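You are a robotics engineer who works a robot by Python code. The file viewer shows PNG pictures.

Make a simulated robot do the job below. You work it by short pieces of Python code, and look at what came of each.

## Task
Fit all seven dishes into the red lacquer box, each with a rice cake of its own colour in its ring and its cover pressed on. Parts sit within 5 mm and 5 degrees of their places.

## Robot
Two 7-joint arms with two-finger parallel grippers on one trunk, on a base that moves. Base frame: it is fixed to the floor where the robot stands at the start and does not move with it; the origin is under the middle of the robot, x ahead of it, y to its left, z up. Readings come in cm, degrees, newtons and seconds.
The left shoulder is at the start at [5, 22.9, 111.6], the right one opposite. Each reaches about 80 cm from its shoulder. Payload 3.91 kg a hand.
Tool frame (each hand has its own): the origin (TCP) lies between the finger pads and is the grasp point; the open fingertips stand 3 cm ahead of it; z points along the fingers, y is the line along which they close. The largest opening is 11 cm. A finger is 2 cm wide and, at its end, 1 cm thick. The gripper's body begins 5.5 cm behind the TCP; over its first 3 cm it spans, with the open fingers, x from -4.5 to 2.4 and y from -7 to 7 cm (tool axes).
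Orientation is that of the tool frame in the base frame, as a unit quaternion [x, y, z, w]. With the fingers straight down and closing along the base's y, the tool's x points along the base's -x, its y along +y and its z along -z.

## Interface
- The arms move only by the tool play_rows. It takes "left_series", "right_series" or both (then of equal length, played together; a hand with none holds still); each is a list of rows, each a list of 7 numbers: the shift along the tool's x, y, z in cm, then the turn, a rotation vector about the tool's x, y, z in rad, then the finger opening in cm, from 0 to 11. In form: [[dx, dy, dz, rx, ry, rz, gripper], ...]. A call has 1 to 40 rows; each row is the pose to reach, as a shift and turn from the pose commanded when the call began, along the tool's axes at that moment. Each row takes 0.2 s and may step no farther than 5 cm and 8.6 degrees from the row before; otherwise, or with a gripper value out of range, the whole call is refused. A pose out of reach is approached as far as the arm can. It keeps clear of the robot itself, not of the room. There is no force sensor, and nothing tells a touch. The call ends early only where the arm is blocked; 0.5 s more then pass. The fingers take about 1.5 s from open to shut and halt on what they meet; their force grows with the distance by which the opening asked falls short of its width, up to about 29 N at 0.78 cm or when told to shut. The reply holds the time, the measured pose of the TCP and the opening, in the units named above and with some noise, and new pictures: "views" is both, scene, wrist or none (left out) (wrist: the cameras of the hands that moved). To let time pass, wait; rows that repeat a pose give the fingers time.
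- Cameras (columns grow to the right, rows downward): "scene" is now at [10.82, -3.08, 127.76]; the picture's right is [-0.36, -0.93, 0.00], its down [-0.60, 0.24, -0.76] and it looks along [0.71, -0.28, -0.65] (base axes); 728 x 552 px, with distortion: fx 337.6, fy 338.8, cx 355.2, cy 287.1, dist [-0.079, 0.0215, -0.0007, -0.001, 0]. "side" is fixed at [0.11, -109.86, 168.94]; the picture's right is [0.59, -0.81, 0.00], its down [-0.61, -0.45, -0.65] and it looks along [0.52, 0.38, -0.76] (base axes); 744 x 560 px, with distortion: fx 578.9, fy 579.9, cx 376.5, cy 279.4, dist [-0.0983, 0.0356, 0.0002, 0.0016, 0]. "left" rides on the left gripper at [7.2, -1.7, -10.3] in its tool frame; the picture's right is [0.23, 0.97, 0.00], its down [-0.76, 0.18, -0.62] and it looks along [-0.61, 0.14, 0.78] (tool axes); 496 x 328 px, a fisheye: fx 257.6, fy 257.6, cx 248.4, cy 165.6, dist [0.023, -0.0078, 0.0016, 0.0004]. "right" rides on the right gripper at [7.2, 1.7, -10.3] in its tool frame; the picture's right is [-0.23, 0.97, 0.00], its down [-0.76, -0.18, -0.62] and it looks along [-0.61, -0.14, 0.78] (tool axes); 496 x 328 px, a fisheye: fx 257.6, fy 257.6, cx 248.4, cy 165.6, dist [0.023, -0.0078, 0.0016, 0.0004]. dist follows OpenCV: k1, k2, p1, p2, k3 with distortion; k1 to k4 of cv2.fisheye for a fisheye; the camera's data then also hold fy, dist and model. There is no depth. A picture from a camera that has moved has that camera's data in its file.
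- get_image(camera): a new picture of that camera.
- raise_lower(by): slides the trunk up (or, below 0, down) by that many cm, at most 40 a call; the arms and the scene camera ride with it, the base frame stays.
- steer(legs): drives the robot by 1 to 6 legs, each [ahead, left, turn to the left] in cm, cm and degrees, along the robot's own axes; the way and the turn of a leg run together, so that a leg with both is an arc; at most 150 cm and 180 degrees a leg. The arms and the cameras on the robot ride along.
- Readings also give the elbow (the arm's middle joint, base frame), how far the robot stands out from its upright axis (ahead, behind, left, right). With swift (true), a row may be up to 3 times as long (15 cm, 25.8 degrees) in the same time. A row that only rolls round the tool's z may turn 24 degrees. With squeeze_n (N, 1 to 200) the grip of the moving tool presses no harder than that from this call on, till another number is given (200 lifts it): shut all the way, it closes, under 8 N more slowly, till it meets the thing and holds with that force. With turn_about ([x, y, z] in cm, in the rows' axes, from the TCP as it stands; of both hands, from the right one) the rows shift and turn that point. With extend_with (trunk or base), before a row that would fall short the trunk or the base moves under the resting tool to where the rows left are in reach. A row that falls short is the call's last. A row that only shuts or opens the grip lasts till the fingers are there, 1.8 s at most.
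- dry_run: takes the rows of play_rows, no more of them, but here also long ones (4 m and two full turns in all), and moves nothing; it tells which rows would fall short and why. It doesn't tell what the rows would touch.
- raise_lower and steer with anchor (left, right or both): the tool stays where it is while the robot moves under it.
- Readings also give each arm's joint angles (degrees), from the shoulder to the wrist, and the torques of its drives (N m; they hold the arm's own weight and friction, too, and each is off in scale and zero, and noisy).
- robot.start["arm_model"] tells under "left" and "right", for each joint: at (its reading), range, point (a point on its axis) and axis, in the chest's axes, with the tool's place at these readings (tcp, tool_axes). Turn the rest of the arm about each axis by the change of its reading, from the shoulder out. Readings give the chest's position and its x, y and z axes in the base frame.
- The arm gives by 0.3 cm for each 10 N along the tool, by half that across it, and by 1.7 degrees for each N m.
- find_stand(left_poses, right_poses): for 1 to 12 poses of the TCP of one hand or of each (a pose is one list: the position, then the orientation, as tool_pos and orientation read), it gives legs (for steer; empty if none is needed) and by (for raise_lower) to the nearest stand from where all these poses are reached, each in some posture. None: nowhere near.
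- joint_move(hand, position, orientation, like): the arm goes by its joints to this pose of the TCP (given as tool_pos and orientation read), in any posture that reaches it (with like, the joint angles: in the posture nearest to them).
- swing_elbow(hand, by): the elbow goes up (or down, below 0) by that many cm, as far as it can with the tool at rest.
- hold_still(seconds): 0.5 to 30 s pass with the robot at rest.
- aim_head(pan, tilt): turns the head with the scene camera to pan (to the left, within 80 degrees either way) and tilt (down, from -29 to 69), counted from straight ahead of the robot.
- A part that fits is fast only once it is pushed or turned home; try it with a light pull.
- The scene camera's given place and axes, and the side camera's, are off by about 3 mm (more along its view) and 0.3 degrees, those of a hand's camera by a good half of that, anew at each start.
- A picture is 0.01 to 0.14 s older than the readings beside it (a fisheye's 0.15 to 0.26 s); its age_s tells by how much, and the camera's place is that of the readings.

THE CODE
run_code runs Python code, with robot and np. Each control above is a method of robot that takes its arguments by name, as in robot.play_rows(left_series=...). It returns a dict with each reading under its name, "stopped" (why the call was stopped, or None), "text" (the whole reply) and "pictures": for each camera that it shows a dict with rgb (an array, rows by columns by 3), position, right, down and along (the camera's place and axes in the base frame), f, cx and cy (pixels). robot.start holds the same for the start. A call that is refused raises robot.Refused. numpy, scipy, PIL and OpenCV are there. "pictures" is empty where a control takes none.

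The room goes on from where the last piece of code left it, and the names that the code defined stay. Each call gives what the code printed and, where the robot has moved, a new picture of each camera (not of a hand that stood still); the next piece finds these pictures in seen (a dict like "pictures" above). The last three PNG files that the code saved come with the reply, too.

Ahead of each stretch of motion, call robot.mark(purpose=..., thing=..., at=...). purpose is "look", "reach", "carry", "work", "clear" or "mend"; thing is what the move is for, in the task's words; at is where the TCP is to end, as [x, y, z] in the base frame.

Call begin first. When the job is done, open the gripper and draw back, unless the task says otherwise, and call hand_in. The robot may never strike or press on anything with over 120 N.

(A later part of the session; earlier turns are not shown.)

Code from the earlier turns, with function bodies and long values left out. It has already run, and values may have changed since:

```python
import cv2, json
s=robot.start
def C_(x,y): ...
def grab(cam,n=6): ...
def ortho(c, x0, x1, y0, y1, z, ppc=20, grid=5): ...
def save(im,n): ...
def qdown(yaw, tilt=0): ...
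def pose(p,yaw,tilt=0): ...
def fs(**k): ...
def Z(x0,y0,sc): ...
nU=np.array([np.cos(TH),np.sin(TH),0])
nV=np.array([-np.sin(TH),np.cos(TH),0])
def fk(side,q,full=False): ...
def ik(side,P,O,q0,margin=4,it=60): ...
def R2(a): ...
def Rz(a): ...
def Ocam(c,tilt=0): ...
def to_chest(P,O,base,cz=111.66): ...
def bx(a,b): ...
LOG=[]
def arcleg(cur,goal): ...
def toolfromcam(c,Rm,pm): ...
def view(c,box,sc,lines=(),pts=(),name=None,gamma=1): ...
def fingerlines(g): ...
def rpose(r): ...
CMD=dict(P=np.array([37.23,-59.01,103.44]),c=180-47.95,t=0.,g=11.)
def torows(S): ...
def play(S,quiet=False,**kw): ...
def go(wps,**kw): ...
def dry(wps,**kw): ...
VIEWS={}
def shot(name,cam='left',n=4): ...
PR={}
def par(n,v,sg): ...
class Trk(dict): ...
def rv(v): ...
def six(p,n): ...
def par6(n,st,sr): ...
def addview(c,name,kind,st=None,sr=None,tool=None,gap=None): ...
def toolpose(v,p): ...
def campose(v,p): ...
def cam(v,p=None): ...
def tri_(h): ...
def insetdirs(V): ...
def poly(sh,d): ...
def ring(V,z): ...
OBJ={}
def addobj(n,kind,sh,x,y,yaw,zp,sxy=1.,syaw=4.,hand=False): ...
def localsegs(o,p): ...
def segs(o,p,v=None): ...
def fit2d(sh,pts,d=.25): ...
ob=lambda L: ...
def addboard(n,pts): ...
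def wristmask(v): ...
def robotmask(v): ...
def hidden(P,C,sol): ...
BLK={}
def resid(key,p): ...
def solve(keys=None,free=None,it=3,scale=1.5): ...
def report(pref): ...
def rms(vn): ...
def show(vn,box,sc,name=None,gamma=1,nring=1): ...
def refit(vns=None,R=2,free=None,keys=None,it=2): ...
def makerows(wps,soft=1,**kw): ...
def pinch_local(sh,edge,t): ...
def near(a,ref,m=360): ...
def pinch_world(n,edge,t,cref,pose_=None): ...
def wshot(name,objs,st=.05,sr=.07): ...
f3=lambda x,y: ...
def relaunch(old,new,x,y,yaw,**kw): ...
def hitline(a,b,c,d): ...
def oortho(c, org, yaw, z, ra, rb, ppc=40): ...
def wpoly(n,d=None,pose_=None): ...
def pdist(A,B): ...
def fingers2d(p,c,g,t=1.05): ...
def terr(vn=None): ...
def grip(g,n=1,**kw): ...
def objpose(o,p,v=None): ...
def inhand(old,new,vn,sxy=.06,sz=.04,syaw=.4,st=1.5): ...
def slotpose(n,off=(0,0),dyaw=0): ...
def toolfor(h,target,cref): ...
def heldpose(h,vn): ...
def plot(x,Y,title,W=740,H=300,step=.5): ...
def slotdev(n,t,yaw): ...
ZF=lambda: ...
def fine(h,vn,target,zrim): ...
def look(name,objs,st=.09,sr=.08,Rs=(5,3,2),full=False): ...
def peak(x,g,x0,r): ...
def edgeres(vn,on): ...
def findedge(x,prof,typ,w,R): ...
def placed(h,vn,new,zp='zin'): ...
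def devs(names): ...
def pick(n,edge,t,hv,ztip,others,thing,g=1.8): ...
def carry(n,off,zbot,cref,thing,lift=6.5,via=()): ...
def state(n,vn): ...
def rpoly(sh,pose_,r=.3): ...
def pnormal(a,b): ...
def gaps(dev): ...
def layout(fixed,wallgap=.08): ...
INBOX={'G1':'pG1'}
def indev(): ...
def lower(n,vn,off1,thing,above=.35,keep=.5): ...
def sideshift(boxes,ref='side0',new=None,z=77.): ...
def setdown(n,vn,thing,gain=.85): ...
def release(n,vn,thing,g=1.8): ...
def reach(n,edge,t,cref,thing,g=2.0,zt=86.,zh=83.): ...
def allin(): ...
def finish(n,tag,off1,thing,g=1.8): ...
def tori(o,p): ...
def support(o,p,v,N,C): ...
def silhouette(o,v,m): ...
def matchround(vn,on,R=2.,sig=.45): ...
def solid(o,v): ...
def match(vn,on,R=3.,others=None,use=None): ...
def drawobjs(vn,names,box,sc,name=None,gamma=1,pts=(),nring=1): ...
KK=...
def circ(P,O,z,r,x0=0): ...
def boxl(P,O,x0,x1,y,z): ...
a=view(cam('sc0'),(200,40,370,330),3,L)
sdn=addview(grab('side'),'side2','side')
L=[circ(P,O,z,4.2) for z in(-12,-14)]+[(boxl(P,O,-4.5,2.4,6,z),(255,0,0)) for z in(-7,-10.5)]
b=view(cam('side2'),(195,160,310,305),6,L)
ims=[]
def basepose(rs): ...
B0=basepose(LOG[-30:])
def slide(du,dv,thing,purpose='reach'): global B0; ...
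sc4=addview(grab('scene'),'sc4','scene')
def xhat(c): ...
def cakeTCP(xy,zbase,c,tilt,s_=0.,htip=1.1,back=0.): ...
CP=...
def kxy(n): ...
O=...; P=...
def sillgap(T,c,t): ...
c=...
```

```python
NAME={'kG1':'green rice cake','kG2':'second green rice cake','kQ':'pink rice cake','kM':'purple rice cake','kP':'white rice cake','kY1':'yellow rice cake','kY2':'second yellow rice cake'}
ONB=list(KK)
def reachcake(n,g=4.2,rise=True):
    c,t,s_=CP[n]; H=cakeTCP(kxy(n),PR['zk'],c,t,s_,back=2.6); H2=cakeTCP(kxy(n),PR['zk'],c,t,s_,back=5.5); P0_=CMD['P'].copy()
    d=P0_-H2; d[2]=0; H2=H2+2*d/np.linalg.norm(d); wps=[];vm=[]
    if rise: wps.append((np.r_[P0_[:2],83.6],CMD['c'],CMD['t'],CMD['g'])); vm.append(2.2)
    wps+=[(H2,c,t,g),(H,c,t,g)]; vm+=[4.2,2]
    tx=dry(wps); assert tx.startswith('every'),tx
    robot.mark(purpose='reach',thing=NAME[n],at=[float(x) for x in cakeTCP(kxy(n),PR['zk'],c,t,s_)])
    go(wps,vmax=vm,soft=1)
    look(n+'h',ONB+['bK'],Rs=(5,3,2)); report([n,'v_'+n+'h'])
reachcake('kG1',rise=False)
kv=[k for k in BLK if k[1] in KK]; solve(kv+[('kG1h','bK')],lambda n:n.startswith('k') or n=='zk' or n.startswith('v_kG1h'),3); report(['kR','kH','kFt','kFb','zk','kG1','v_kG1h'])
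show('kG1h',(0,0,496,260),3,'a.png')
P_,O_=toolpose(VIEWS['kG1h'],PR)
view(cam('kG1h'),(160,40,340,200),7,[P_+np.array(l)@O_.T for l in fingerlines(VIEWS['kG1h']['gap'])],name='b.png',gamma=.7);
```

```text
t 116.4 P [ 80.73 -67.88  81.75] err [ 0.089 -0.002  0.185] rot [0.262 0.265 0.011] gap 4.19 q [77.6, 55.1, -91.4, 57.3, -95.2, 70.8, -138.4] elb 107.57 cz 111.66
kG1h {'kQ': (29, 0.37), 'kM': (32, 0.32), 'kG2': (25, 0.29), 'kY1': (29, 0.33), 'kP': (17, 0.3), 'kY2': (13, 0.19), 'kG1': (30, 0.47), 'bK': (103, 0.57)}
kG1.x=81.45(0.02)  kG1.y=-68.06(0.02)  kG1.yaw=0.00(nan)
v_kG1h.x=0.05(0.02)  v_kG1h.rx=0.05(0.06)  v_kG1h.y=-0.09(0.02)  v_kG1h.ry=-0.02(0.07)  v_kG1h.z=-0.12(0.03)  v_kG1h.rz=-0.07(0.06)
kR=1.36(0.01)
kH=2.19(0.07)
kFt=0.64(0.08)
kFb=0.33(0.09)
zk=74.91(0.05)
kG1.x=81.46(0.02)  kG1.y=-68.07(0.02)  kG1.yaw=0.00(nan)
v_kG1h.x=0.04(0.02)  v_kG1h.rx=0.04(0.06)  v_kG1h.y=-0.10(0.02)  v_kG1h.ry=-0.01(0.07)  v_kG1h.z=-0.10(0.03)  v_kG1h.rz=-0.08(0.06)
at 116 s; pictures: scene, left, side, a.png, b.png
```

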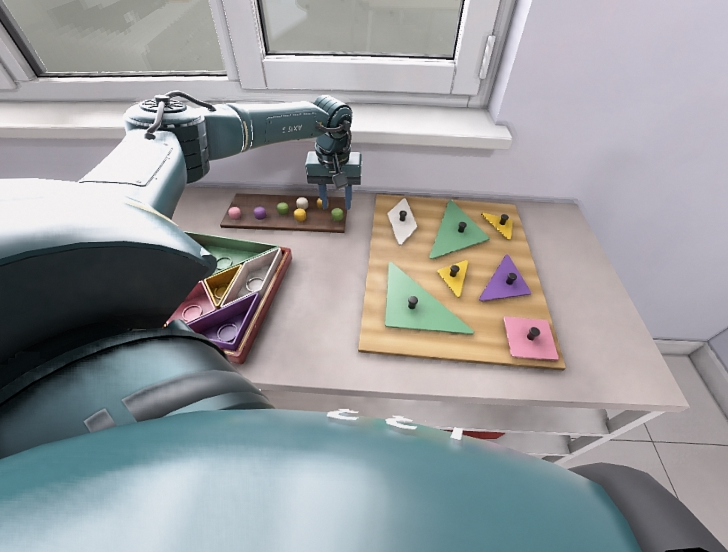

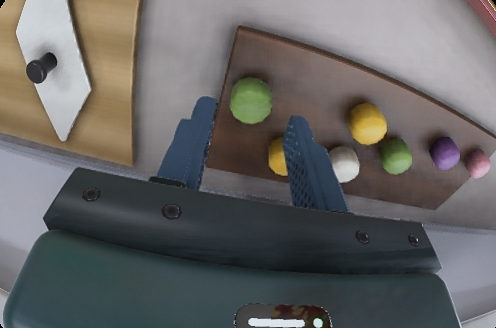

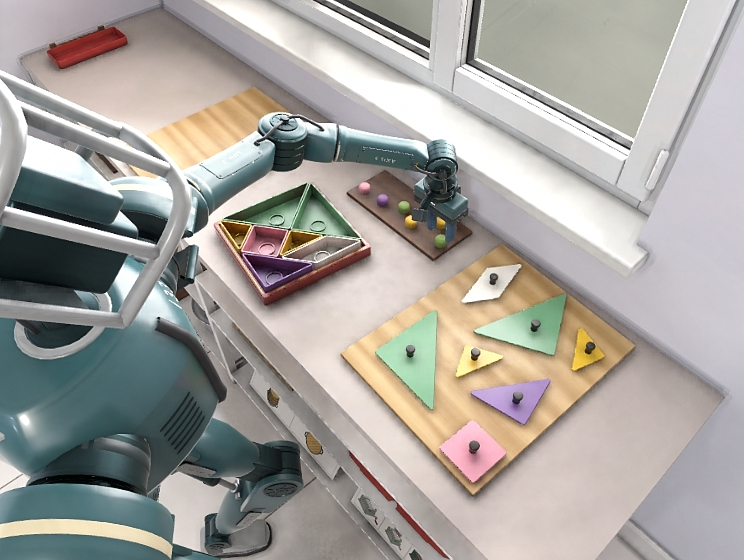

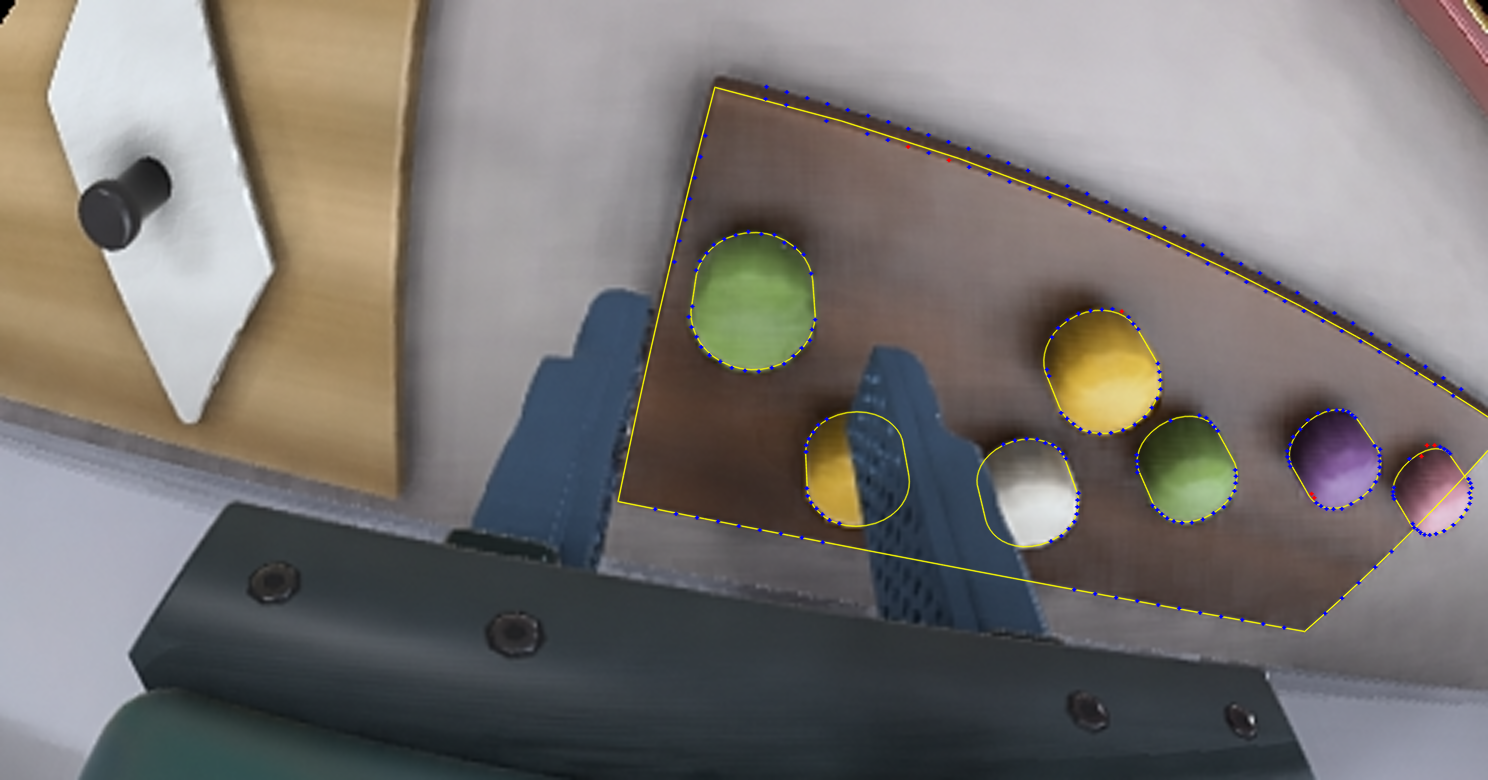

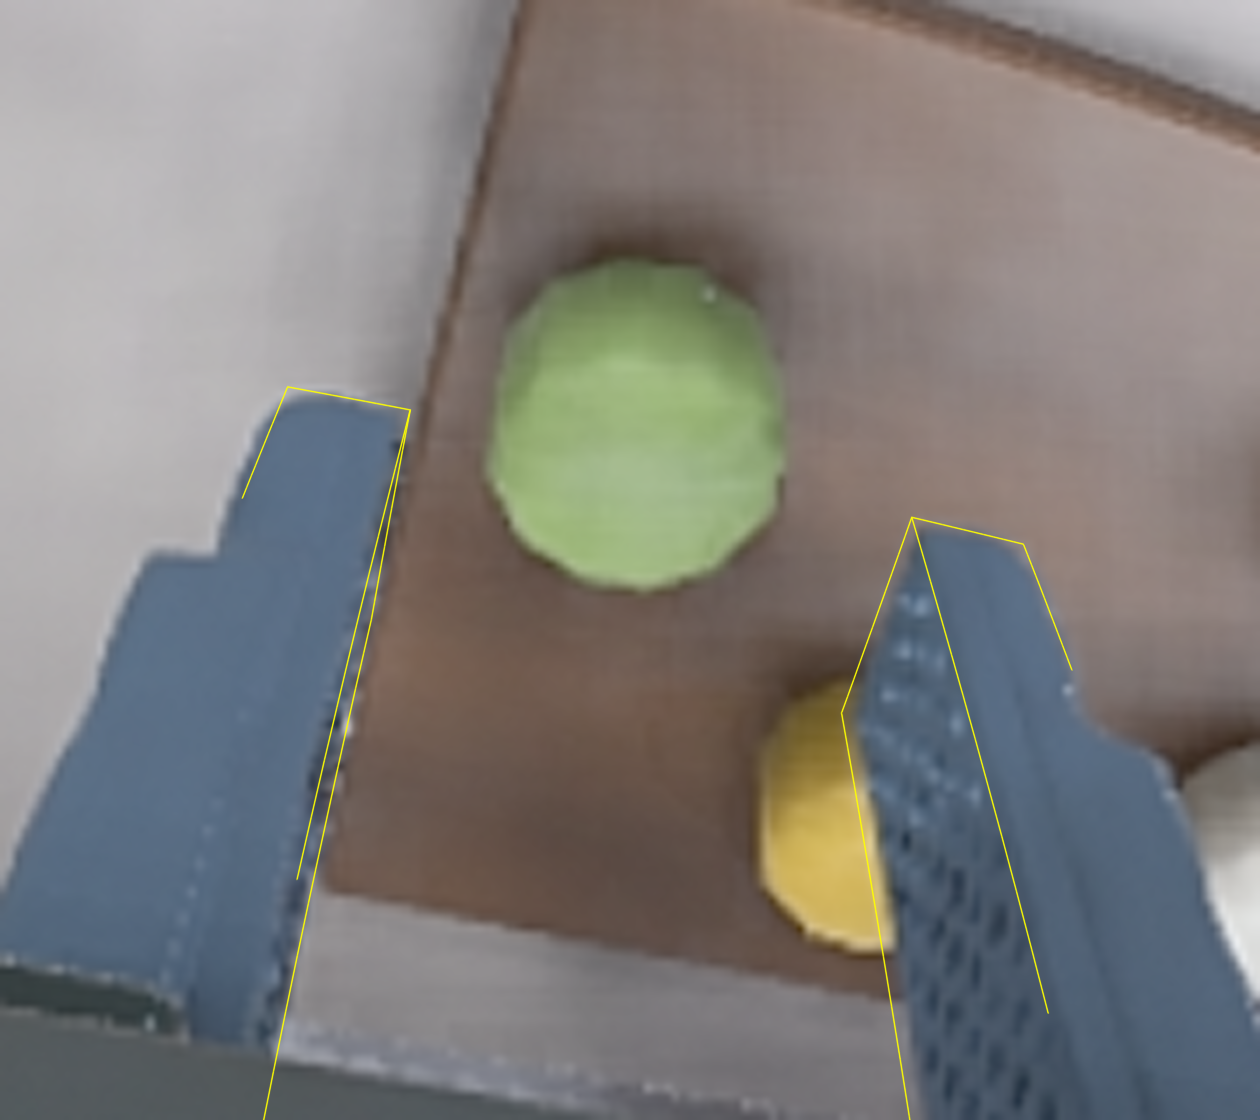

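```python
def pickcake(n,g=3.9,htip=1.1,keep=.6):
    c,t,s_=CP[n]; e,er=terr(n+'h'); W=cakeTCP(kxy(n),PR['zk'],c,t,s_,htip); T=W-e*keep; assert np.linalg.norm((T-CMD['P'])[:2])<1.2
    robot.mark(purpose='reach',thing=NAME[n],at=[float(x) for x in W])
    go([(T,c,t,g)],vmax=1.1,ease=1.5,soft=0)
    r=grip(0,1,squeeze_n=7); 
    if r['left_finger_gap']>2.85: r=grip(0,1,squeeze_n=7)
    assert 2.3<r['left_finger_gap']<2.85
    ONB.remove(n); relaunch(n,n+'c',PR[n+'.x'],PR[n+'.y'],0,sxy=.25,syaw=.001)
    look(n+'g',[n+'c']+ONB+['bK'],Rs=(4,2))
    inhand(n+'c','h'+n,n+'g',sxy=.05,syaw=.001,st=1.); report([n,n+'c','h'+n])
def cakeoff(n,c,t): return Ocam(c,t)@np.diag([1,-1,-1.])@(np.array([0,0,-2.])+rv(np.radians([PR['h'+n+'.rx'],PR['h'+n+'.ry'],0]))@(np.array([PR['h'+n+'.'+k] for k in 'xyz'])-[0,0,-2.]))
ZFL=lambda: PR['zin']-3.18
def dishxy(d): return np.array([PR[INBOX[d]+'.x'],PR[INBOX[d]+'.y']])
def cakestate(n,vn):
    d=n[1:]; t,yaw,R=heldpose('h'+n,vn); P,O=toolpose(VIEWS[vn],PR); dv=t[:2]-dishxy(d)
    print('cake-ring',dv,'(tool x,y)',R2(-CMD['c'])@dv,'above floor %.2f'%(t[2]-ZFL()),'tilt',np.degrees(R[:2,2]),'finger room %.2f'%fingerroom(d,P,O,VIEWS[vn]['gap']),'err',terr(vn)[0]); return dv,t[2]-ZFL()
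def fingerroom(d,P,O,g):
    o=INBOX[d]; V=wpoly(o,PR['d'+OBJ[o]['sh']]+.3); e=np.roll(V,-1,0)-V; nn=np.c_[-e[:,1],e[:,0]]/np.linalg.norm(e,axis=1)[:,None]
    pts=np.array([[x,y*(g/2+1.0),z] for x in(-1,1) for y in(-1,1) for z in(3,1)])@O.T+P
    return ((pts[:,None,:2]-V[None])*nn).sum(2).min()
def carrycake(n,c,t,above):
    d=n[1:]; T=np.r_[dishxy(d),ZFL()+above]-cakeoff(n,c,t); P0_=CMD['P'].copy(); O=Ocam(CMD['c'],CMD['t'])
    zt=T[2]-above+5.2; u=P0_[:2]-T[:2]; u/=np.linalg.norm(u)
    wps=[(P0_-O[:,2]*(zt-P0_[2]),CMD['c'],CMD['t'],0),(np.r_[T[:2],zt],c,t,0),(T,c,t,0)]
    tx=dry(wps); assert tx.startswith('every'),tx
    robot.mark(purpose='carry',thing=NAME[n],at=[T[0],T[1],T[2]-above])
    go(wps,vmax=[2.2,3.6,1.0],soft=1)
    look(n+'p',['h'+n]+allin()+INRING,Rs=(5,3,2)); return cakestate(n,n+'p')
INRING=[]
pickcake('kG1')
show('kG1g',(120,30,380,220),4,'b.png',gamma=.8)
carrycake('kG1',170,-8,1.2); report(['hkG1'])
show('kG1p',(0,0,496,260),3,'a.png');
```

```text
t 117.7 P [ 81.17 -67.99  78.86] err [ 0.2   -0.056 -0.071] rot [0.262 0.265 0.011] gap 3.93 q [74.6, 52.5, -91.4, 52.6, -94.5, 67.6, -140.4] elb 105.89 cz 111.66
t 119.0 P [ 81.17 -67.99  78.85] err [ 0.2   -0.056 -0.081] rot [0.262 0.265 0.011] gap 2.65 q [74.6, 52.5, -91.4, 52.5, -94.5, 67.6, -140.4] elb 105.89 cz 111.66
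kG1g {'kG1c': (17, 0.45), 'kQ': (11, 0.38), 'kM': (32, 0.19), 'kG2': (26, 0.25), 'kY1': (32, 0.28), 'kP': (26, 0.19), 'bK': (72, 0.62)}
kG1.x=81.46(0.02)  kG1.y=-68.07(0.02)  kG1.yaw=0.00(nan)
kG1c.x=81.48(0.03)  kG1c.y=-68.03(0.03)  kG1c.yaw=0.00(nan)
hkG1.x=0.01(nan)  hkG1.y=-0.01(nan)  hkG1.yaw=-169.92(nan)  hkG1.z=-3.91(nan)  hkG1.rx=0.26(nan)  hkG1.ry=-7.70(nan)
t 122.9 P [ 68.72 -42.63  80.68] err [-0.024 -0.071  0.214] rot [ 0.26   0.15  -0.102] gap 2.65 q [73.4, 103.9, -100.2, 102.7, -97.8, 57.3, -140.5] elb 112.88 cz 111.69
kG1p {'hkG1': (7, 0.27), 'pG1': (77, 0.07), 'pG2': (26, 0.09), 'pY2': (23, 0.05), 'pP': (31, 0.05)}
cake-ring [ 0.095 -0.006] (tool x,y) [-0.094 -0.01 ] above floor 1.47 tilt [-0.301  0.058] finger room 2.11 err [ 0.073 -0.022  0.254]
hkG1.x=-0.01(0.03)  hkG1.y=-0.02(0.03)  hkG1.yaw=-169.92(nan)  hkG1.z=-3.90(0.03)  hkG1.rx=0.23(0.98)  hkG1.ry=-7.56(0.97)
at 123 s; pictures: scene, left, side, b.png, a.png
```

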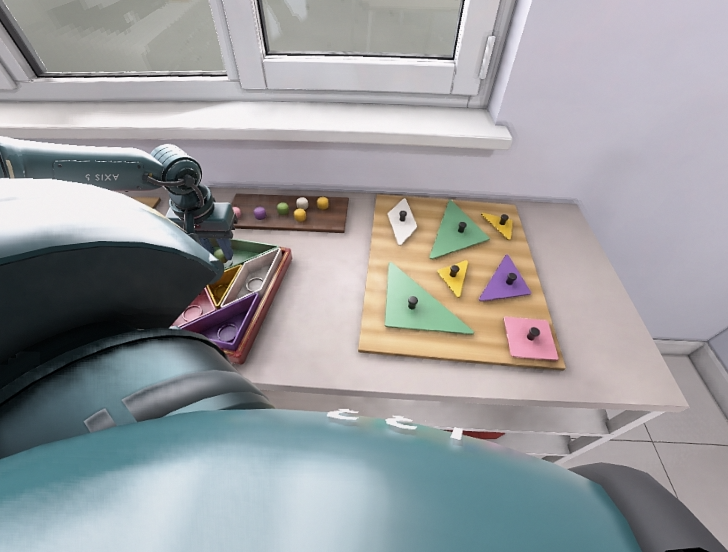

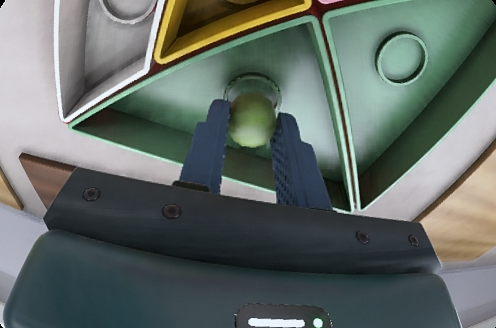

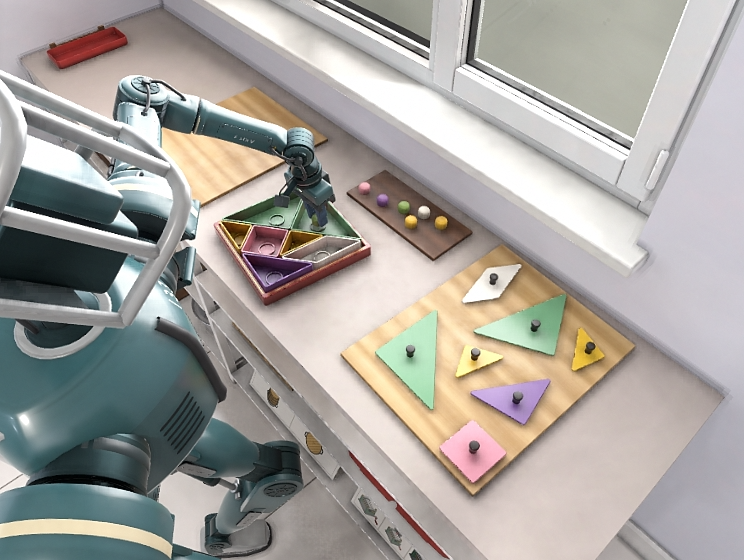

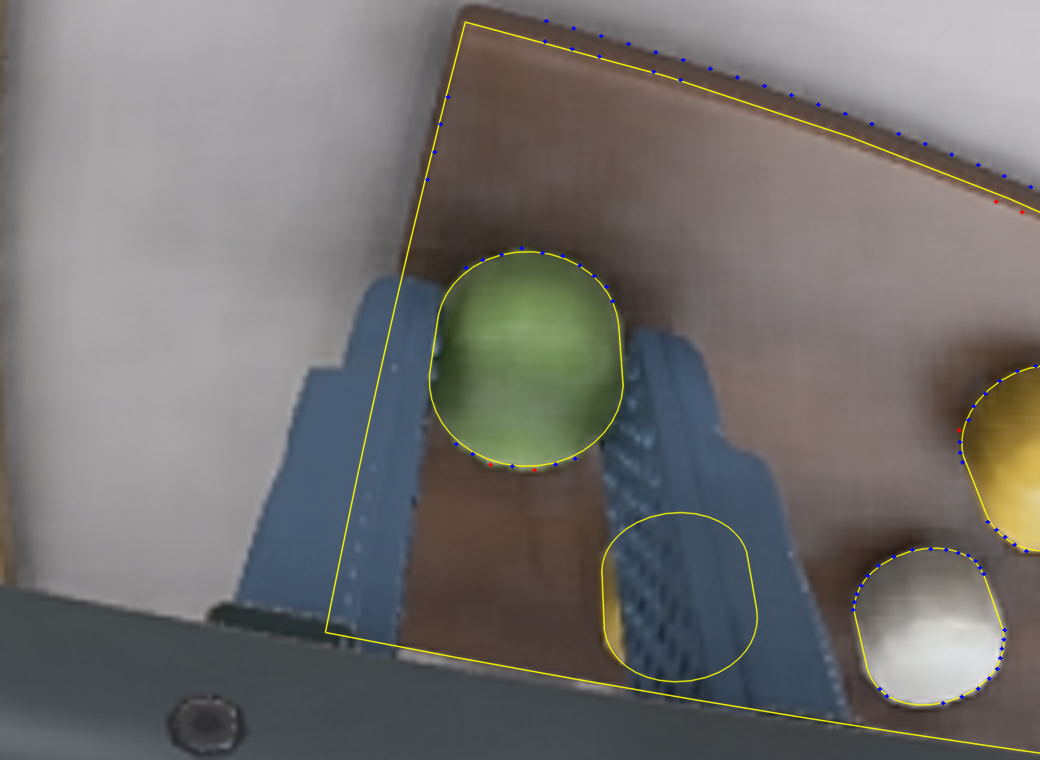

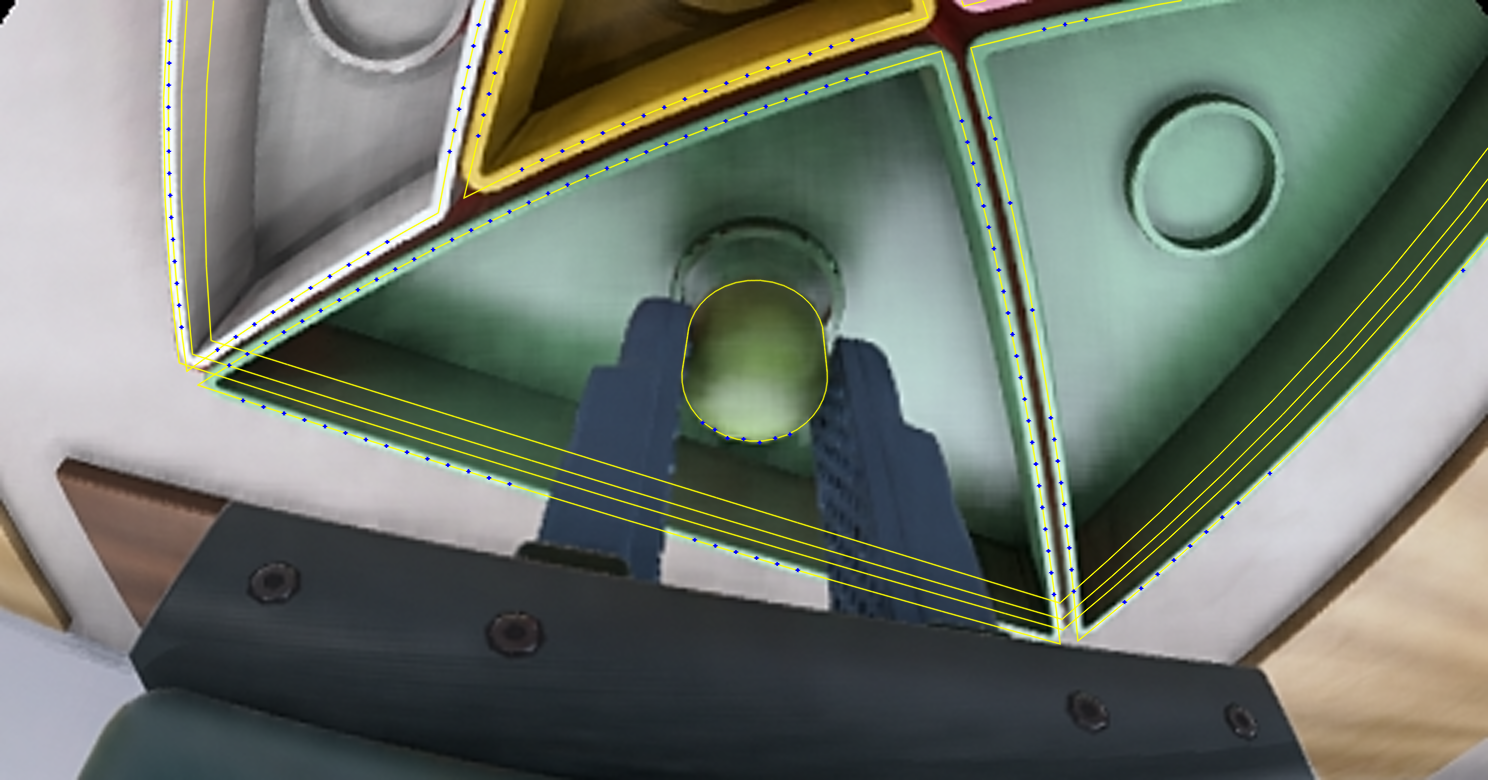

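```python
par('zkin',ZFL(),.15)
def setcake(n,vn,g=3.5,gain=.75,above=.05):
    d=n[1:]; t,yaw,R=heldpose('h'+n,vn); dv=t[:2]-dishxy(d); assert np.abs(dv).max()<.6
    T=CMD['P']+np.r_[-gain*dv,PR['zkin']+above-t[2]]
    robot.mark(purpose='carry',thing=NAME[n],at=[float(x) for x in T])
    wps=[(T,CMD['c'],CMD['t'],0)]
    if np.linalg.norm(dv)>.15: wps=[(np.r_[T[:2],max(T[2]+.75,CMD['P'][2]-.5)],CMD['c'],CMD['t'],0)]+wps
    go(wps,vmax=.55,ease=1.5,soft=1)
    look(n+'r',['h'+n]+allin()+INRING,Rs=(4,2)); return cakestate(n,n+'r')
def letgo(n,g=3.5):
    d=n[1:]; robot.mark(purpose='clear',thing=NAME[n],at=[CMD['P'][0],CMD['P'][1],83.6])
    grip(g,2); addobj('p'+n,'cake',None,*dishxy(d),0,'zkin',.3,.001); INRING.append('p'+n)
    look(n+'s',allin()+INRING,Rs=(4,2)); print('rest offset',kxy('p'+n)-dishxy(d))
dv,h=setcake('kG1','kG1p'); print(LOG[-2]['left_joint torques'],LOG[-1]['left_joint torques'])
assert np.linalg.norm(dv)<.25 and h<.3
letgo('kG1')
a=show('kG1r',(180,60,330,180),5,gamma=.7); b=show('kG1s',(180,60,330,180),5,gamma=.7)
save(np.vstack([np.hstack([a,b]),np.hstack([view(VIEWS[v],(180,60,330,180),5,gamma=.7) for v in('kG1r','kG1s')])]),'a.png')
```

```text
t 124.2 P [ 68.65 -42.7   79.3 ] err [-0.023 -0.146  0.252] rot [ 0.25   0.036 -0.102] gap 2.65 q [72.2, 102.8, -101.7, 101.8, -98.3, 54.7, -139.8] elb 112.86 cz 111.7
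kG1r {'pG1': (63, 0.07), 'pG2': (33, 0.05), 'pQ': (1, 0.23), 'pY2': (27, 0.08), 'pP': (36, 0.03)}
cake-ring [-0.01  -0.087] (tool x,y) [-0.005  0.087] above floor 0.07 tilt [-0.382  0.063] finger room 2.13 err [ 0.033 -0.107  0.275]
[2.0, 3.26, 5.22, -0.49, -0.11, -0.1, 0.02] [1.11, 2.66, 3.87, -0.39, -0.1, -0.1, 0.05]
t 125.0 P [ 68.58 -42.78  79.24] err [-0.093 -0.226  0.192] rot [ 0.116 -0.181 -0.108] gap 3.54 q [72.1, 102.7, -101.9, 101.7, -98.4, 54.3, -139.6] elb 113.03 cz 111.69
kG1s {'pG1': (61, 0.08), 'pG2': (32, 0.06), 'pQ': (2, 0.15), 'pY2': (27, 0.06), 'pP': (36, 0.05)}
rest offset [0. 0.]
at 125 s; pictures: scene, left, side, a.png
```

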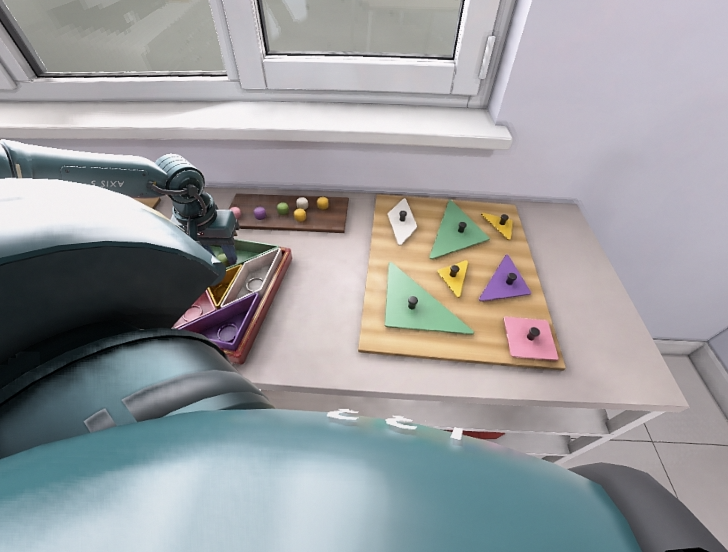

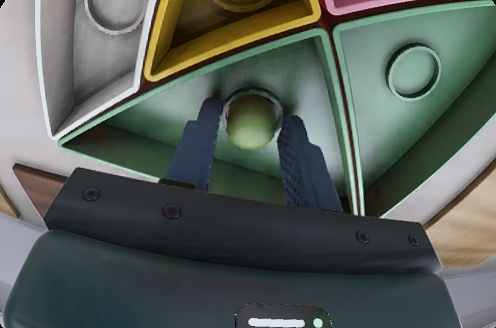

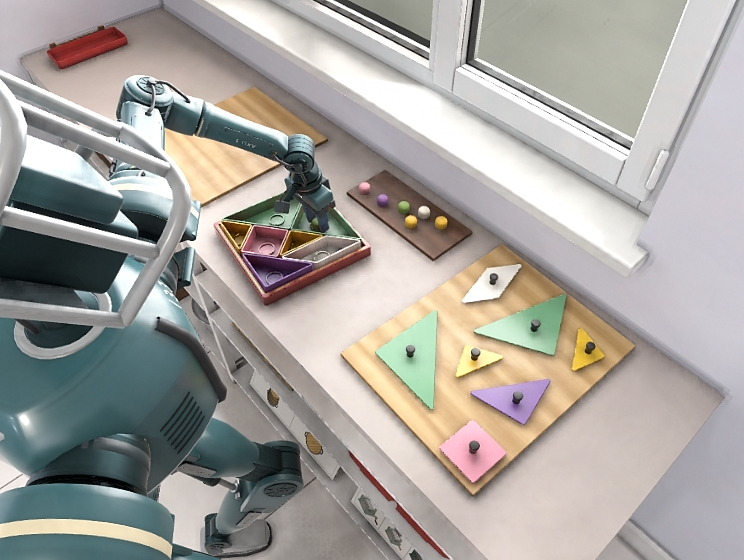

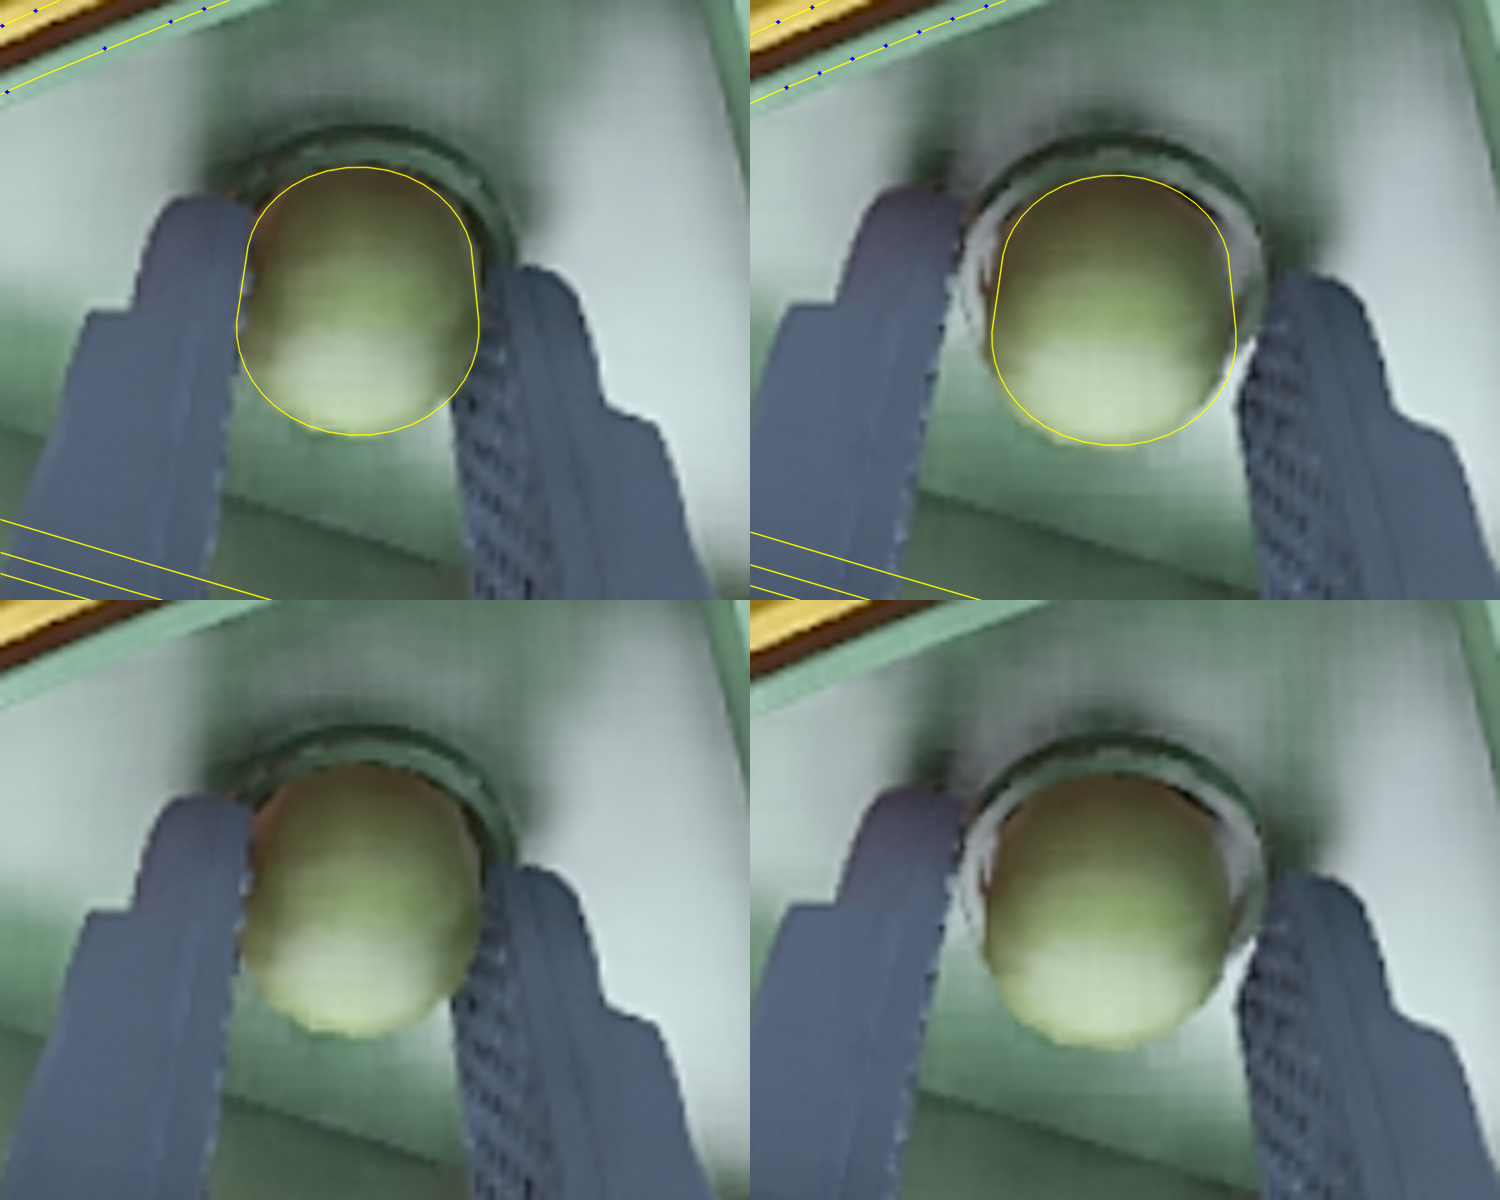

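```python
_solid2=solid; WALLS=[False]
def solid(o,v):
    if o['kind']=='dish' and WALLS[0]:
        t,R=objpose(o,PR,v); A=poly(o['sh'],PR['d'+o['sh']]-.05); B=poly(o['sh'],PR['d'+o['sh']]+.38); k=len(A)
        return [(t,R,np.array([A[i],A[(i+1)%k],B[(i+1)%k],B[i]]),-3.4,.02) for i in range(k)]
    return _solid2(o,v)
_mr=matchround
def matchround(vn,on,R=2.,sig=.45):
    WALLS[0]=True
    try: return _mr(vn,on,R,sig)
    finally: WALLS[0]=False
def docake(n,c,t,above=1.2,g=3.5):
    pickcake(n)
    dv,h=carrycake(n,c,t,above)
    dv,h=setcake(n,n+'p'); assert np.linalg.norm(dv)<.27 and h<.3
    letgo(n,g)
    save(np.hstack([view(VIEWS[n+v],(150,30,360,190),3.5,gamma=.7) for v in('g','s')]),n+'.png')
reachcake('kQ'); assert abs(PR['kQ.x']-85.64)<.3 and BLK.get(('kQh','kQ')) is not None and rms('kQh')['kQ'][0]>20
docake('kQ',196,-10)
```

```text
t 127.5 P [ 84.77 -43.86  81.71] err [ 0.143 -0.098  0.184] rot [ 0.341 -0.027 -0.053] gap 4.14 q [74.5, 78.1, -94.1, 56.6, -89.5, 65.0, -136.1] elb 109.31 cz 111.69
kQh {'kQ': (30, 0.23), 'kM': (28, 0.3), 'kG2': (25, 0.3), 'kP': (32, 0.25), 'kY2': (6, 0.18), 'bK': (71, 0.19)}
kQ.x=85.56(0.01)  kQ.y=-43.49(0.01)  kQ.yaw=0.00(nan)
v_kQh.x=0.07(0.02)  v_kQh.rx=-0.02(0.07)  v_kQh.y=-0.05(0.01)  v_kQh.ry=-0.04(0.08)  v_kQh.z=0.05(0.02)  v_kQh.rz=0.02(0.06)
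t 129.1 P [ 85.03 -43.6   78.9 ] err [ 0.097 -0.054  0.073] rot [ 0.341 -0.027 -0.053] gap 4.06 q [70.4, 75.6, -94.6, 52.6, -86.7, 61.0, -137.9] elb 108.31 cz 111.7
t 130.5 P [ 85.03 -43.6   78.89] err [ 0.097 -0.054  0.063] rot [ 0.341 -0.027 -0.053] gap 2.59 q [70.4, 75.6, -94.6, 52.6, -86.7, 61.0, -137.9] elb 108.31 cz 111.7
kQg {'kQc': (16, 0.33), 'kM': (30, 0.26), 'kG2': (24, 0.29), 'kP': (20, 0.24), 'bK': (66, 0.12)}
kQ.x=85.56(0.01)  kQ.y=-43.49(0.01)  kQ.yaw=0.00(nan)
kQc.x=85.54(0.02)  kQc.y=-43.47(0.03)  kQc.yaw=0.00(nan)
hkQ.x=-0.16(nan)  hkQ.y=-0.01(nan)  hkQ.yaw=163.81(nan)  hkQ.z=-3.98(nan)  hkQ.rx=0.31(nan)  hkQ.ry=-10.15(nan)
t 134.4 P [ 56.44 -38.28  80.78] err [ 0.294 -0.013  0.26 ] rot [ 0.454 -0.011 -0.043] gap 2.64 q [73.9, 123.4, -109.5, 128.5, -116.3, 56.6, -102.3] elb 115.35 cz 111.71
kQp {'hkQ': (15, 0.32), 'pG1': (19, 0.11), 'pG2': (9, 0.09), 'pY1': (29, 0.16), 'pQ': (37, 0.06), 'pY2': (34, 0.06), 'pP': (43, 0.08), 'pM': (46, 0.24), 'box': (64, 0.12)}
cake-ring [0.179 0.071] (tool x,y) [-0.191 -0.019] above floor 1.47 tilt [ 0.108 -0.157] finger room 1.40 err [0.177 0.047 0.245]
t 135.7 P [ 56.26 -38.34  79.45] err [ 0.248 -0.02   0.346] rot [ 0.472 -0.134 -0.029] gap 2.64 q [74.8, 122.0, -112.4, 127.6, -118.6, 55.3, -100.7] elb 114.55 cz 111.48
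kQr {'hkQ': (17, 0.39), 'pG1': (10, 0.16), 'pG2': (8, 0.06), 'pY1': (28, 0.13), 'pQ': (38, 0.08), 'pY2': (22, 0.07), 'pP': (42, 0.12), 'pM': (49, 0.21), 'box': (70, 0.1)}
cake-ring [ 0.124 -0.075] (tool x,y) [-0.099  0.106] above floor 0.12 tilt [ 0.193 -0.197] finger room 1.29 err [ 0.27  -0.041  0.295]
t 136.5 P [ 56.3  -38.33  79.28] err [ 0.288 -0.01   0.176] rot [ 0.116 -0.069 -0.057] gap 3.54 q [74.8, 122.2, -112.7, 127.5, -118.4, 54.6, -101.0] elb 114.58 cz 111.47
kQs {'pG1': (11, 0.13), 'pG2': (6, 0.03), 'pY1': (22, 0.18), 'pQ': (31, 0.14), 'pY2': (18, 0.1), 'pP': (40, 0.1), 'pM': (48, 0.06), 'box': (72, 0.2), 'pkQ': (16, 0.49)}
rest offset [ 0.001 -0.097]
at 137 s; pictures: scene, left, side, kQ.png
```

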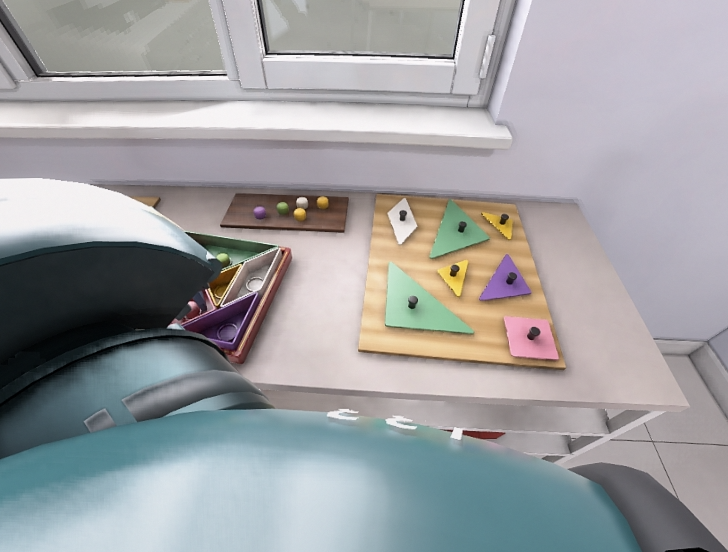

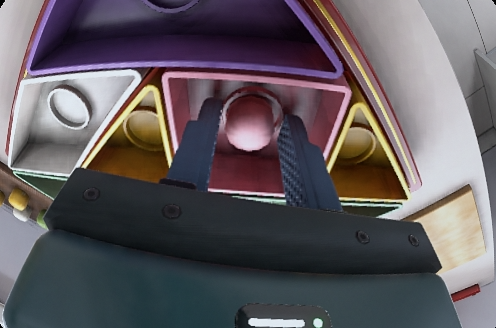

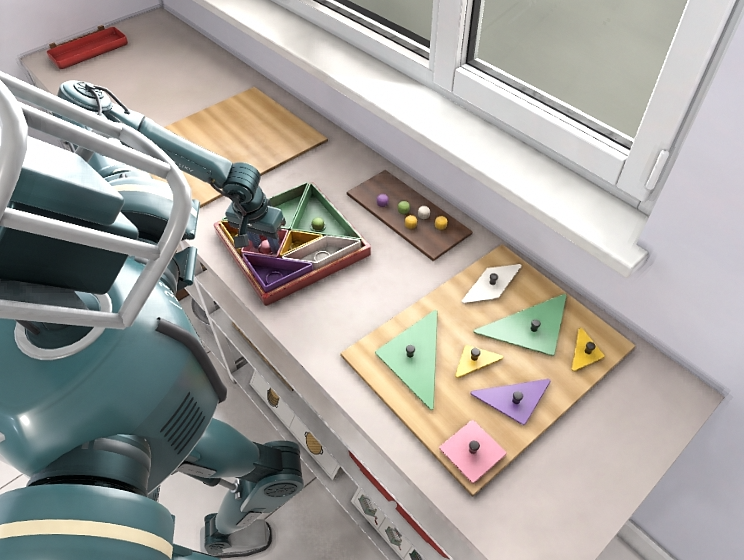

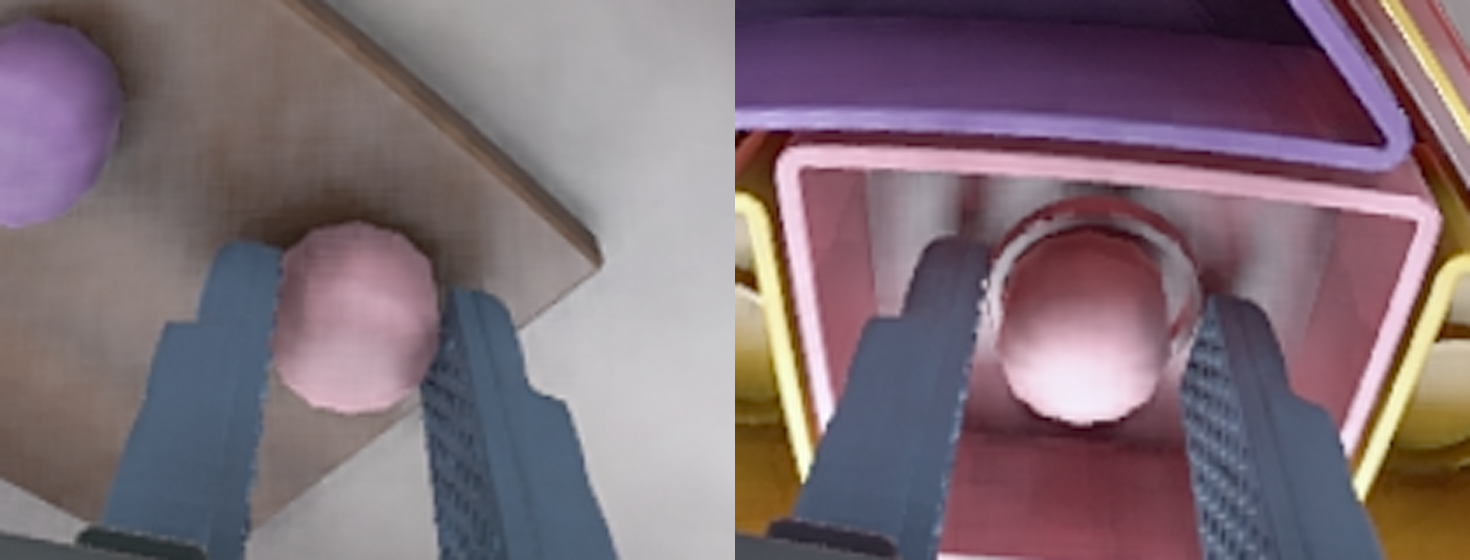

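```python
CMD['P']+=np.array([.14,-.06,.2])
CP['kM']=(185,0,0); print([sillgap(cakeTCP(kxy('kM'),PR['zk'],185,0,0,back=b),185,0) for b in(0,2.5,5)])
print(dry([(CMD['P']+[0,0,5],200,0,3.5),(np.r_[dishxy('M'),84.6],205,0,3.5),(np.r_[dishxy('M'),79.4],205,0,3.5)]))
def seenok(n): 
    k=(n+'h',n); return k in BLK and len(BLK[k]['sig'])>=18 and np.median(np.abs(resid(k,PR)))<.7
reachcake('kM'); assert seenok('kM')
docake('kM',205,0,above=2.4,g=3.3)
```

```text
[2.0, 1.6, 1.6]
every row is in reach
t 140.2 P [ 84.83 -49.58  81.43] err [ 0.188  0.016 -0.181] rot [0.109 0.119 0.044] gap 4.33 q [76.1, 65.8, -94.3, 40.7, -80.6, 74.7, -153.3] elb 108.12 cz 111.68
kMh {'kM': (31, 0.24), 'kG2': (27, 0.2), 'kY1': (32, 0.25), 'kP': (32, 0.26), 'kY2': (32, 0.18), 'bK': (62, 0.12)}
kM.x=84.64(0.01)  kM.y=-49.60(0.01)  kM.yaw=0.00(nan)
v_kMh.x=-0.04(0.01)  v_kMh.rx=-0.02(0.06)  v_kMh.y=0.01(0.01)  v_kMh.ry=-0.01(0.08)  v_kMh.z=-0.08(0.02)  v_kMh.rz=0.04(0.06)
t 141.9 P [ 84.7  -49.53  78.95] err [ 0.148  0.082 -0.218] rot [0.109 0.119 0.044] gap 4.01 q [72.4, 63.9, -94.0, 38.0, -78.9, 71.9, -154.6] elb 107.02 cz 111.68
t 143.3 P [ 84.61 -49.43  79.02] err [ 0.058  0.182 -0.148] rot [0.109 0.119 0.158] gap 2.64 q [72.6, 64.0, -94.0, 38.1, -79.0, 72.0, -154.5] elb 106.94 cz 111.68
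kMg {'kMc': (18, 0.22), 'kG2': (29, 0.36), 'kY1': (32, 0.32), 'kP': (32, 0.27), 'kY2': (30, 0.22), 'bK': (53, 0.1)}
kM.x=84.64(0.01)  kM.y=-49.60(0.01)  kM.yaw=0.00(nan)
kMc.x=84.63(0.02)  kMc.y=-49.57(0.03)  kMc.yaw=0.00(nan)
hkM.x=0.04(nan)  hkM.y=-0.02(nan)  hkM.yaw=174.83(nan)  hkM.z=-4.06(nan)  hkM.rx=0.11(nan)  hkM.ry=0.09(nan)
t 147.4 P [ 51.35 -45.23  81.87] err [-0.022  0.087  0.038] rot [ 0.199  0.161 -0.402] gap 2.63 q [74.4, 116.7, -106.3, 135.8, -107.7, 64.4, -85.3] elb 114.27 cz 111.68
kMp {'hkM': (13, 0.32), 'pY1': (2, 0.11), 'pQ': (2, 0.23), 'pY2': (1, 0.02), 'pP': (8, 0.08), 'pM': (48, 0.13), 'box': (74, 0.25), 'pkQ': (6, 0.72)}
cake-ring [0.108 0.172] (tool x,y) [-0.17  -0.111] above floor 2.38 tilt [-0.008  0.115] finger room 0.88 err [ 0.098  0.181 -0.033]
t 149.0 P [ 51.14 -45.39  79.48] err [-0.151  0.056 -0.024] rot [ 0.199  0.161 -0.402] gap 2.63 q [73.6, 113.4, -110.6, 133.8, -111.5, 60.6, -82.4] elb 113.78 cz 111.69
kMr {'hkM': (18, 0.35), 'pM': (40, 0.12), 'box': (64, 0.2)}
cake-ring [-0.175 -0.013] (tool x,y) [ 0.164 -0.063] above floor 0.15 tilt [0.427 0.273] finger room 0.70 err [-0.077  0.134  0.045]
t 149.7 P [ 51.24 -45.37  79.34] err [-0.051  0.076 -0.164] rot [ 0.174  0.273 -0.178] gap 3.33 q [73.6, 113.3, -110.7, 133.8, -111.7, 60.4, -82.3] elb 114.12 cz 111.68
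kMs {'pM': (41, 0.09), 'box': (66, 0.29), 'pkM': (26, 0.57)}
rest offset [-0.046 -0.059]
at 150 s; pictures: scene, left, side, kM.png
```

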